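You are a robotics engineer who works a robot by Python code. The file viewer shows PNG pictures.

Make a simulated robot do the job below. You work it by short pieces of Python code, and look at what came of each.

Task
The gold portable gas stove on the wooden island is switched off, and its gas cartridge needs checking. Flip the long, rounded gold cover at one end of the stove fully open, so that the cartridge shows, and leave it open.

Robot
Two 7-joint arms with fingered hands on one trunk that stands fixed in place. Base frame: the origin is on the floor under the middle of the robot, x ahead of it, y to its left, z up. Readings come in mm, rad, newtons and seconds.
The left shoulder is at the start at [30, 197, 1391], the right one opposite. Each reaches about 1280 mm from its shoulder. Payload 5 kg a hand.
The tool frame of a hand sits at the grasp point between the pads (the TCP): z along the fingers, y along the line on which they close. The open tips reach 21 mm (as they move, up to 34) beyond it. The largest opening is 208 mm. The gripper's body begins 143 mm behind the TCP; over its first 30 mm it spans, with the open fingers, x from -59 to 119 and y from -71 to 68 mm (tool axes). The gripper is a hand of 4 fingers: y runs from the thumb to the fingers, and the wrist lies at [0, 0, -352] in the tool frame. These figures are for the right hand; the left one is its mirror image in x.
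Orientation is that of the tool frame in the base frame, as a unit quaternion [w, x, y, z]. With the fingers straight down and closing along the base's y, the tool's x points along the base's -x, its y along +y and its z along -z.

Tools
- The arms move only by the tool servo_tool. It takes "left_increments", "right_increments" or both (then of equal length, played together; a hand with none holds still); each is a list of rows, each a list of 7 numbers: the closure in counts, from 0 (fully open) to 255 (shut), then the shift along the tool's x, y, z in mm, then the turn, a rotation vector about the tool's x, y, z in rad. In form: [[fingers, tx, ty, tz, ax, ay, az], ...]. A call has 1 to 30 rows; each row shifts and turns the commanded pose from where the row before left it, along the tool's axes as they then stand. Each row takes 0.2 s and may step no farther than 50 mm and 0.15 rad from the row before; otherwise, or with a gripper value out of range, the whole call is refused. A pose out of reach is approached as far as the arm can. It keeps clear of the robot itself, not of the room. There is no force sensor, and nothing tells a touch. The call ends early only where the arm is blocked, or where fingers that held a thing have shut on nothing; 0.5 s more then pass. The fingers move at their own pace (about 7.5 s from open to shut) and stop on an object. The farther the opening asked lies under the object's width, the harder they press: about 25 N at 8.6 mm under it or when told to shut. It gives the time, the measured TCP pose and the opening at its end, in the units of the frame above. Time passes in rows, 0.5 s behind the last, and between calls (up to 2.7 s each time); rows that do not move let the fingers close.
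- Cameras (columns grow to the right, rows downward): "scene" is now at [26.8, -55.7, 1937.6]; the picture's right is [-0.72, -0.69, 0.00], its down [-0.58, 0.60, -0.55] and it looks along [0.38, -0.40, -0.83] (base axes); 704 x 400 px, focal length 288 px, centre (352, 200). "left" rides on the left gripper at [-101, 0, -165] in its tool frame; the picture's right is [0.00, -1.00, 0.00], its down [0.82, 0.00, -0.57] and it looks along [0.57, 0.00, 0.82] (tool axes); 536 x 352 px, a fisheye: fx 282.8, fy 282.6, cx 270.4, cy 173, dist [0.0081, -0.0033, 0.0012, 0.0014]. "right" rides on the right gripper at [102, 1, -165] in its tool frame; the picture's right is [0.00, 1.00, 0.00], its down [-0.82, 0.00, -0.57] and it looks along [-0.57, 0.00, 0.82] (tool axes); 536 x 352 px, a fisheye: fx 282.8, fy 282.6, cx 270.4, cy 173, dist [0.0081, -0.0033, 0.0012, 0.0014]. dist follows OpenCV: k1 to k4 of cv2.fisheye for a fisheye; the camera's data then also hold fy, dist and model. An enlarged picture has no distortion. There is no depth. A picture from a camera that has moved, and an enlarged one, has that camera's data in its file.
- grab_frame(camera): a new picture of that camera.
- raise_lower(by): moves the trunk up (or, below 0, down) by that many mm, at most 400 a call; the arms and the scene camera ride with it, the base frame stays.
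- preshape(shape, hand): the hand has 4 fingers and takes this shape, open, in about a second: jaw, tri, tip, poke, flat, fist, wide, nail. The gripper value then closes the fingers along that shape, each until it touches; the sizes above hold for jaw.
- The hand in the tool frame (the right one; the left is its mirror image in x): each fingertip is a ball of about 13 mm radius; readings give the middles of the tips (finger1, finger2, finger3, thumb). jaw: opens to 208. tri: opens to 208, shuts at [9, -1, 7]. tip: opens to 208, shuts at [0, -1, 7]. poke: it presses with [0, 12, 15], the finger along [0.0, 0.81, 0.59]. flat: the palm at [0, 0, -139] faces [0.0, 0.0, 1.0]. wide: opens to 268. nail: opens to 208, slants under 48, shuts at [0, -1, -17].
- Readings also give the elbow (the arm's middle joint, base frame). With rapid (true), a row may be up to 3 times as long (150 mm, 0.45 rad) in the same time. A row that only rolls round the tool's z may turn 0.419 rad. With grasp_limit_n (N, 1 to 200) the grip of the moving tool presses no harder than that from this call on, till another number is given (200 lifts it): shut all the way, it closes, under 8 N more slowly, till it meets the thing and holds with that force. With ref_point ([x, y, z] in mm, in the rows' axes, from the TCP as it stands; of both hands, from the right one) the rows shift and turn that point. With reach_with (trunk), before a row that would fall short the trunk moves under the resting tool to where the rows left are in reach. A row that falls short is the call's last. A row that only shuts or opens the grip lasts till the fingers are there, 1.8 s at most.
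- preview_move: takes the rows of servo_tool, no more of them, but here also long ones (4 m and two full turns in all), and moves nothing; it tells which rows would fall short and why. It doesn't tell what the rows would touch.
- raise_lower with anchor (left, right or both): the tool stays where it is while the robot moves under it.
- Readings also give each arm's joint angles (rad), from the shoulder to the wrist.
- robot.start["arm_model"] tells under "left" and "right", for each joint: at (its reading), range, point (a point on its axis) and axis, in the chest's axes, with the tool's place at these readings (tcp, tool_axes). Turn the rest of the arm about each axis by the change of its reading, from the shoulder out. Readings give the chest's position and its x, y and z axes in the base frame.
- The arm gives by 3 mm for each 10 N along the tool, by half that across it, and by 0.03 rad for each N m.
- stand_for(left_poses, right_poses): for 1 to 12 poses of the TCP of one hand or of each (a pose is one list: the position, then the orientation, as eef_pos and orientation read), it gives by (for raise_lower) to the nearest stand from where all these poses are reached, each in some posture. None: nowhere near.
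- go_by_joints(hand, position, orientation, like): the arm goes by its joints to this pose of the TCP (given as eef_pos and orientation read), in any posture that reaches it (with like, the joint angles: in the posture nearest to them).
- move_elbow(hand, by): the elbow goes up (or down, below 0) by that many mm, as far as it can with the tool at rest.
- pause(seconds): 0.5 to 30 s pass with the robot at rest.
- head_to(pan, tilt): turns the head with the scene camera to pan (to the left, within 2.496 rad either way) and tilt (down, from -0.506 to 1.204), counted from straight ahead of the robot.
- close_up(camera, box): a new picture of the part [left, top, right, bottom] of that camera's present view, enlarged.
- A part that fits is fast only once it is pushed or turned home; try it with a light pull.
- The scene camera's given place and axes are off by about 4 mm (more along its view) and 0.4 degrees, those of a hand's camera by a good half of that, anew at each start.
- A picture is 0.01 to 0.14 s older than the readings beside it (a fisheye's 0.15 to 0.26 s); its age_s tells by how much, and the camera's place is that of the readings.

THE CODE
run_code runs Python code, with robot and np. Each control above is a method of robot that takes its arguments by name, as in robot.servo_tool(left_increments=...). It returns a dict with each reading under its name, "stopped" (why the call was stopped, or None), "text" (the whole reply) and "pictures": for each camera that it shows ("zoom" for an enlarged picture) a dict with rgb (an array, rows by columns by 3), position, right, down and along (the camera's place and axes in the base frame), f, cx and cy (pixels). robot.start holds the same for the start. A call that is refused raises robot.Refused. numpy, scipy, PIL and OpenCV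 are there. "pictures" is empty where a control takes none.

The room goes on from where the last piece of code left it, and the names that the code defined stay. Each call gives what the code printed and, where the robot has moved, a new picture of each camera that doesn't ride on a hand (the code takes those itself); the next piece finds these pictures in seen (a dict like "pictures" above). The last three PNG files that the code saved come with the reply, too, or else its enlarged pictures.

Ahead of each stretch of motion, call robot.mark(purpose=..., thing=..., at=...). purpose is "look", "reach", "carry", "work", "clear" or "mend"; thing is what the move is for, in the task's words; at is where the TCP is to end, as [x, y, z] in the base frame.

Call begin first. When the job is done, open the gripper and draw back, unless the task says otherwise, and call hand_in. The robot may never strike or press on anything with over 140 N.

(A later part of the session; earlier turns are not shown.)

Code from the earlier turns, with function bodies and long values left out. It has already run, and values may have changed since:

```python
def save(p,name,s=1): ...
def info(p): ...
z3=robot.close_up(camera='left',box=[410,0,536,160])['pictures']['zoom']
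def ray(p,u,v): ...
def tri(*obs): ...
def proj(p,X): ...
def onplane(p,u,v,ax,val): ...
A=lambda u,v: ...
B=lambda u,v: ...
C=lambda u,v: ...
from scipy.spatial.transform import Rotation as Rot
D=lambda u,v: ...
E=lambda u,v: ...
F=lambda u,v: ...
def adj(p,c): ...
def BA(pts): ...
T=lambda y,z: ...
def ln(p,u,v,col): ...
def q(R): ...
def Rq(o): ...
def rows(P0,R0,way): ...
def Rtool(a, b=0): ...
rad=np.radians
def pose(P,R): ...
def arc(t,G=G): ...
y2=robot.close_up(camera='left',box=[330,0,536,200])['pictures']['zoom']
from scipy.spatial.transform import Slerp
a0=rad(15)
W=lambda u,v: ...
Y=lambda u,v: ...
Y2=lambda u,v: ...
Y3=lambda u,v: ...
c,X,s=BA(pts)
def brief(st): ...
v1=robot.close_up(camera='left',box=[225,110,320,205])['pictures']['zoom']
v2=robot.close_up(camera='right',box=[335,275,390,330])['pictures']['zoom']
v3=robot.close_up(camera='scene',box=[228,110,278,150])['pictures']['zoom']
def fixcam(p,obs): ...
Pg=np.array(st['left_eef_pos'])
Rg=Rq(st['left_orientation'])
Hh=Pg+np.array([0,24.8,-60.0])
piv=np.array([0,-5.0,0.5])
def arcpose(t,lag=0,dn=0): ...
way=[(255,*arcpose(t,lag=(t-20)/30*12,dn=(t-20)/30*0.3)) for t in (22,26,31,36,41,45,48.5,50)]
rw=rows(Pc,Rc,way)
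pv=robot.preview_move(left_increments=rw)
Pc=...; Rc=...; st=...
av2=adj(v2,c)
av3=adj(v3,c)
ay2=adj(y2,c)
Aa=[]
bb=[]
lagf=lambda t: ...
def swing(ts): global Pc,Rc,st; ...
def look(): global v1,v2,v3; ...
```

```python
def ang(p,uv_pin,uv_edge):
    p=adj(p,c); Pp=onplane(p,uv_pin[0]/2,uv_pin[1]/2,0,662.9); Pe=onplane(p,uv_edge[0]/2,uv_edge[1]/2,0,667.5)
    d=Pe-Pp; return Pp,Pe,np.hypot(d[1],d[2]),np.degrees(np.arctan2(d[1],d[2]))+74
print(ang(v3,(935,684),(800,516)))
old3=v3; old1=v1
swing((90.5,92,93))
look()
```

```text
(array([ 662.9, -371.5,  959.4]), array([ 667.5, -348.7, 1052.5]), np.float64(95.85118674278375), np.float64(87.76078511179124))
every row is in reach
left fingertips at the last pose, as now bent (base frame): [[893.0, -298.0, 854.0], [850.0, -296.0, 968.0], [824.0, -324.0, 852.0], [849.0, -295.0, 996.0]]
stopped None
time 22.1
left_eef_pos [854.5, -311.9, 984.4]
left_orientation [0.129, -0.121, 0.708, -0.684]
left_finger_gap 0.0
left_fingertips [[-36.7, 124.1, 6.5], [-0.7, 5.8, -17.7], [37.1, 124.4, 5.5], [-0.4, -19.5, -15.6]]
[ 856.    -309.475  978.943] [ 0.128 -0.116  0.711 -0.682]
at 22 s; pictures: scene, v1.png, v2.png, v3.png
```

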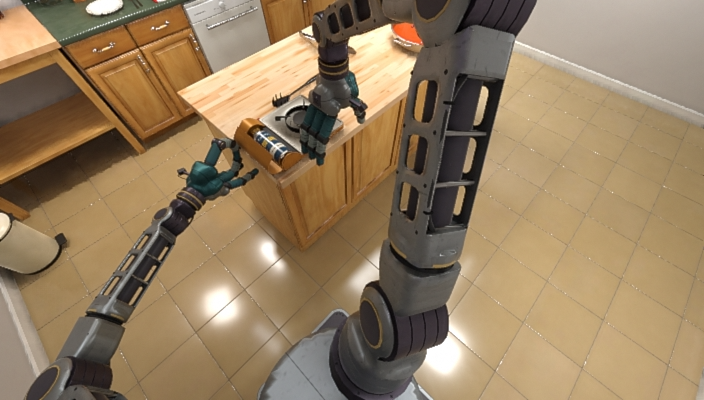

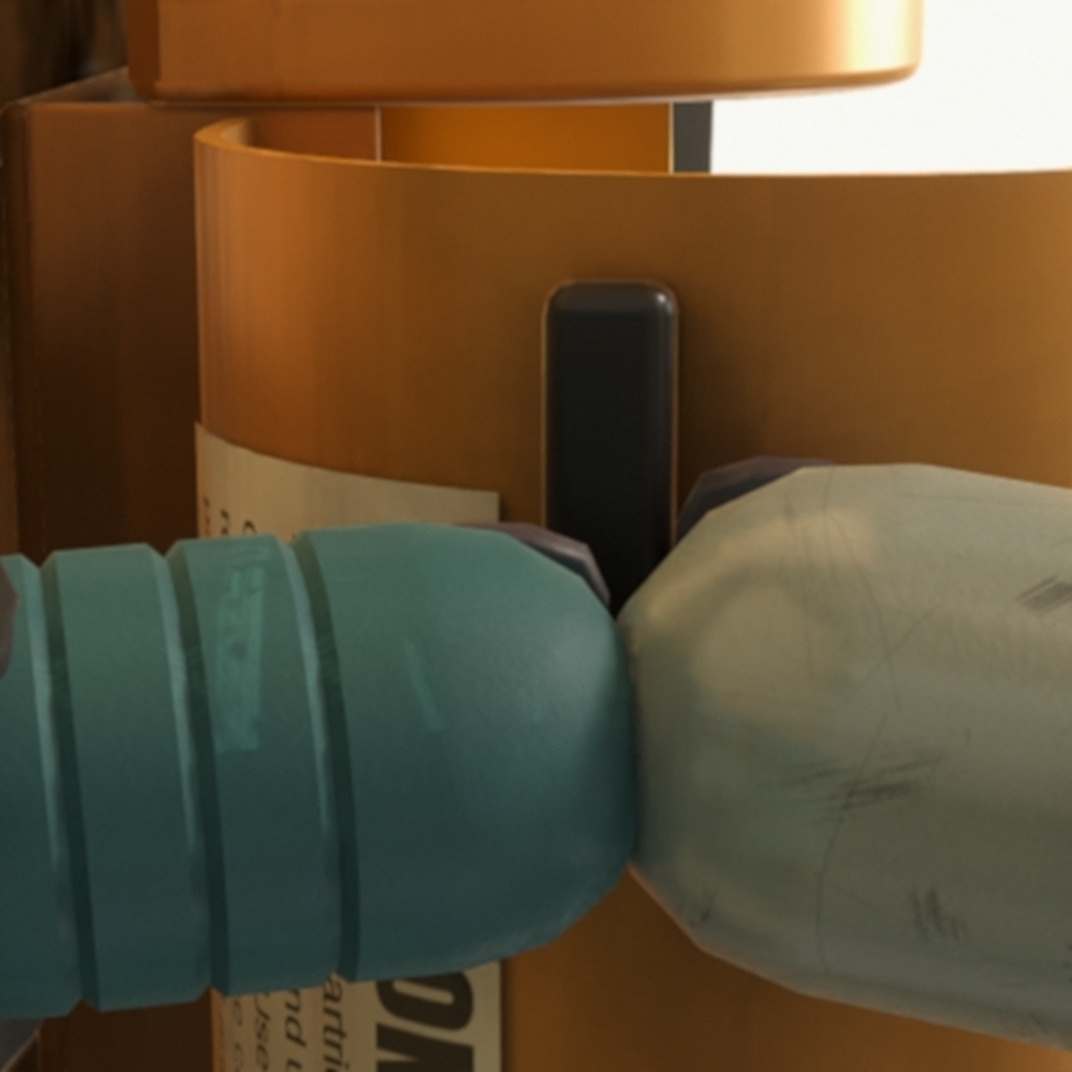

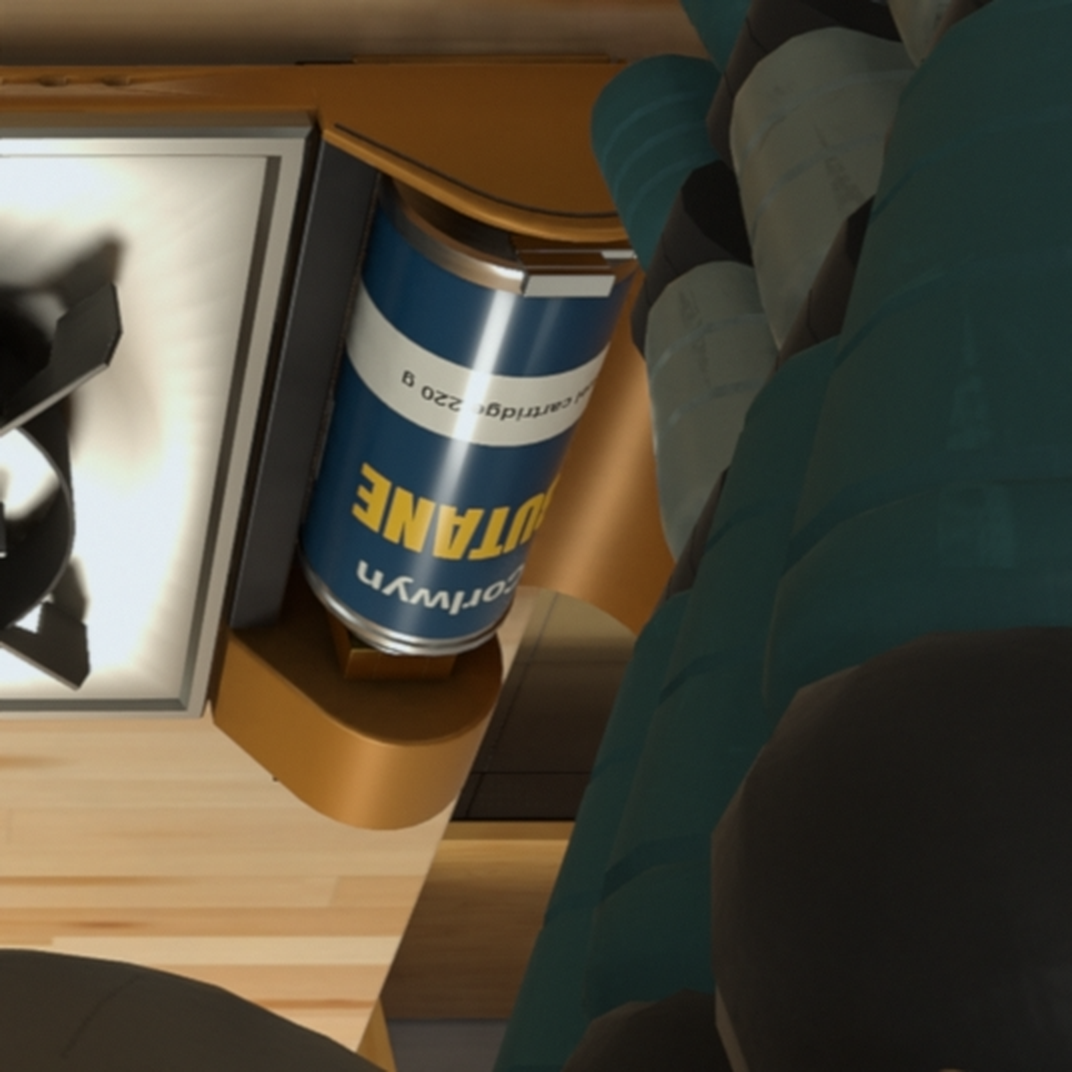

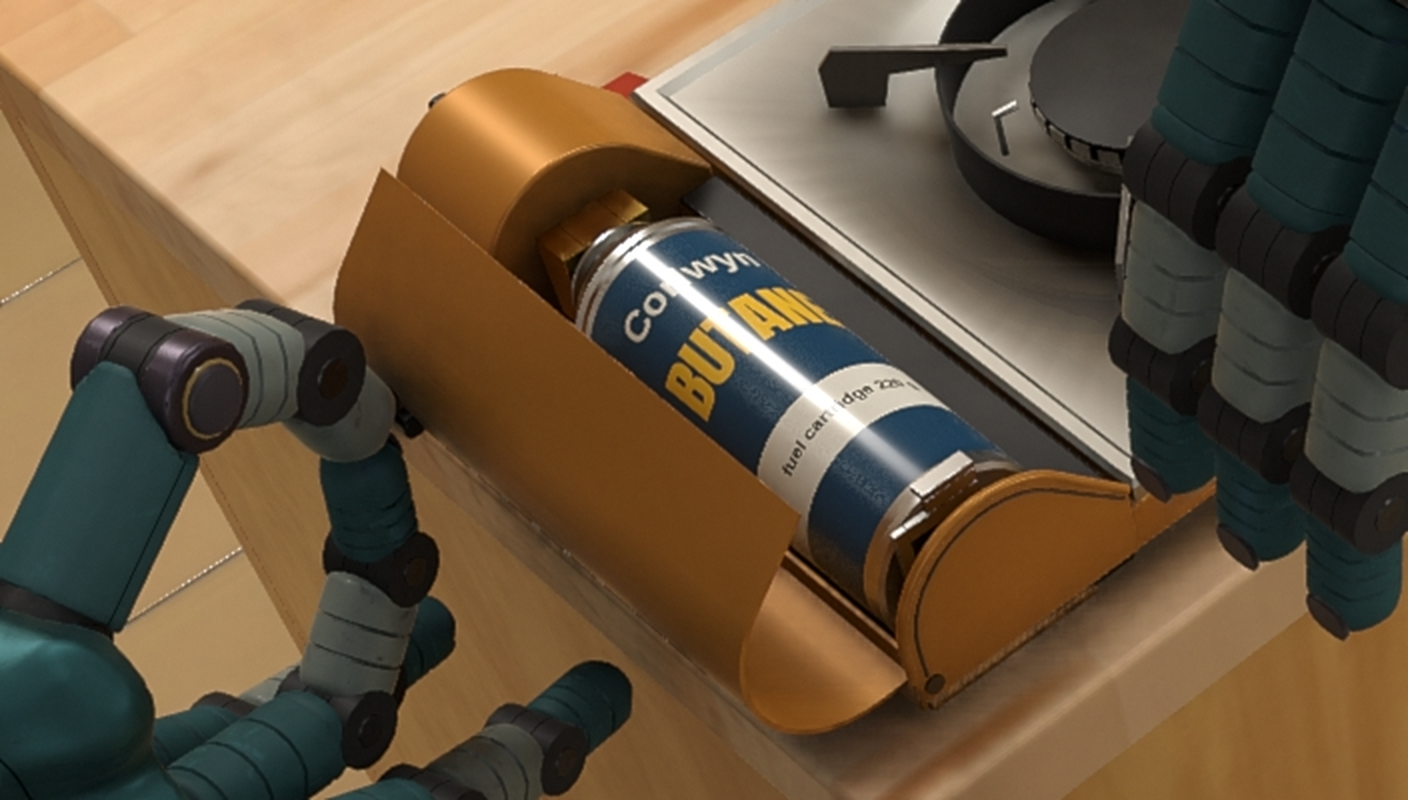

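```python
Pend=Pc+np.array([-70,150,75.])
robot.mark(purpose='clear',thing='gold cover',at=[float(v) for v in Pend])
P1=Pc+[0,0,3]; P2=Pc+[0,0.5,6]
way=[(230,P1,Rc),(230,P2,Rc),(230,P2+[0,1,0.3],Rc),(230,P2+[0,3,0.6],Rc)]
P3=way[-1][1]; Cp=P3-Rc.apply([0,0,90])
Re=Rot.from_rotvec([rad(15),0,0])*Rc; sl=Slerp([0,1],Rot.concatenate([Rc,Re]))
for i in range(1,15):
    s=i/14; s=3*s*s-2*s**3
    P=(1-s)**2*P3+2*s*(1-s)*Cp+s*s*Pend
    way.append((230 if np.linalg.norm(P-P3)<45 else 0,P,sl(s)))
rw=rows(Pc,Rc,way); pv=robot.preview_move(left_increments=rw); print(pv['text'])
if 'every row' in pv['text']:
    st=robot.servo_tool(left_increments=rw); _,Pc,Rc=way[-1]; brief(st)
v2=robot.grab_frame(camera='left')['pictures']['left']; save(v2,'v2.png',2)
v1=robot.grab_frame(camera='right')['pictures']['right']; save(v1,'v1.png',2)
v3=robot.close_up(camera='scene',box=[215,112,315,180])['pictures']['zoom']; save(v3,'v3.png',2)
```

```text
every row is in reach
left fingertips at the last pose, as now bent (base frame): [[822.0, -117.0, 936.0], [778.0, -144.0, 1052.0], [752.0, -142.0, 928.0], [778.0, -152.0, 1075.0]]
stopped None
time 26.2
left_eef_pos [783.9, -162.1, 1051.9]
left_orientation [0.142, -0.102, 0.792, -0.585]
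left_finger_gap 206.5
left_fingertips [[-36.7, 163.8, -18.4], [-0.1, 116.6, 7.7], [36.5, 160.9, -16.5], [0.0, -119.1, 5.1]]
at 26 s; pictures: scene, v2.png, v1.png, v3.png
```

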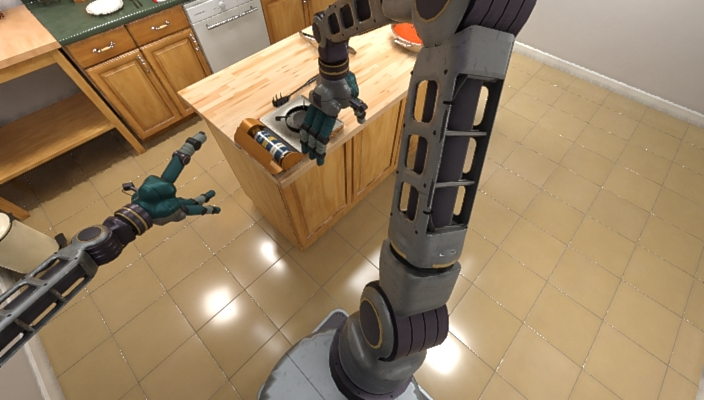

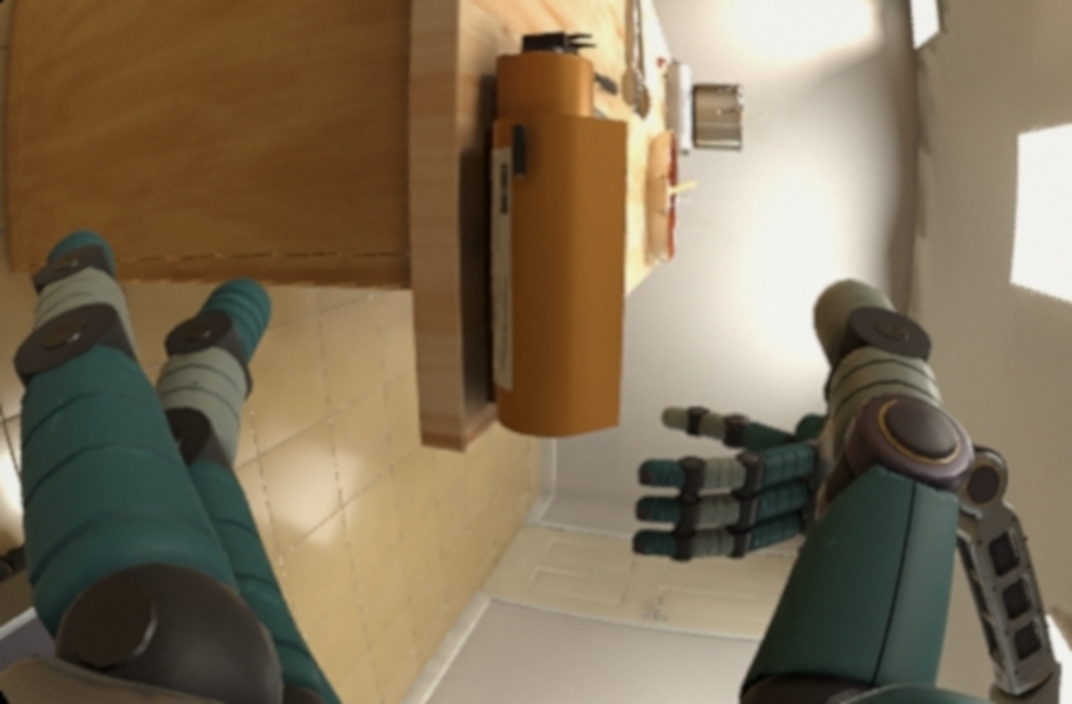

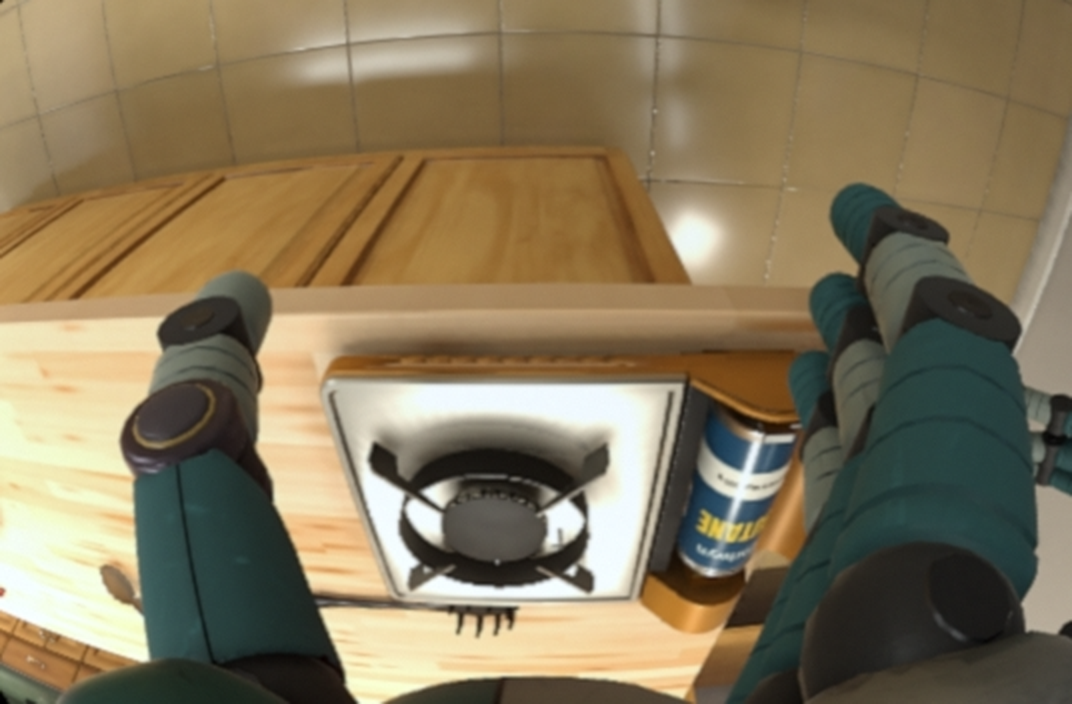

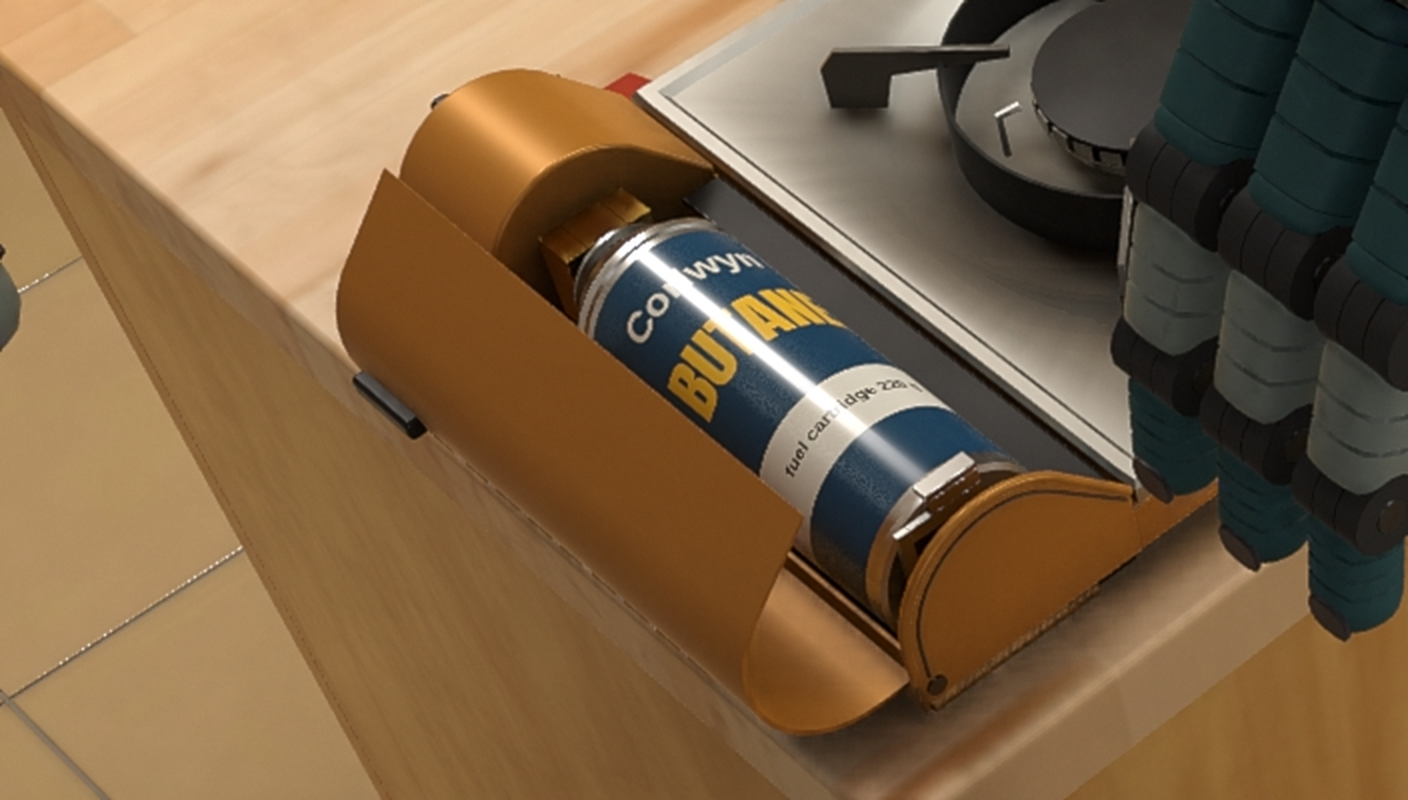

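Request:
hand_in()

```text
Handed in.
```

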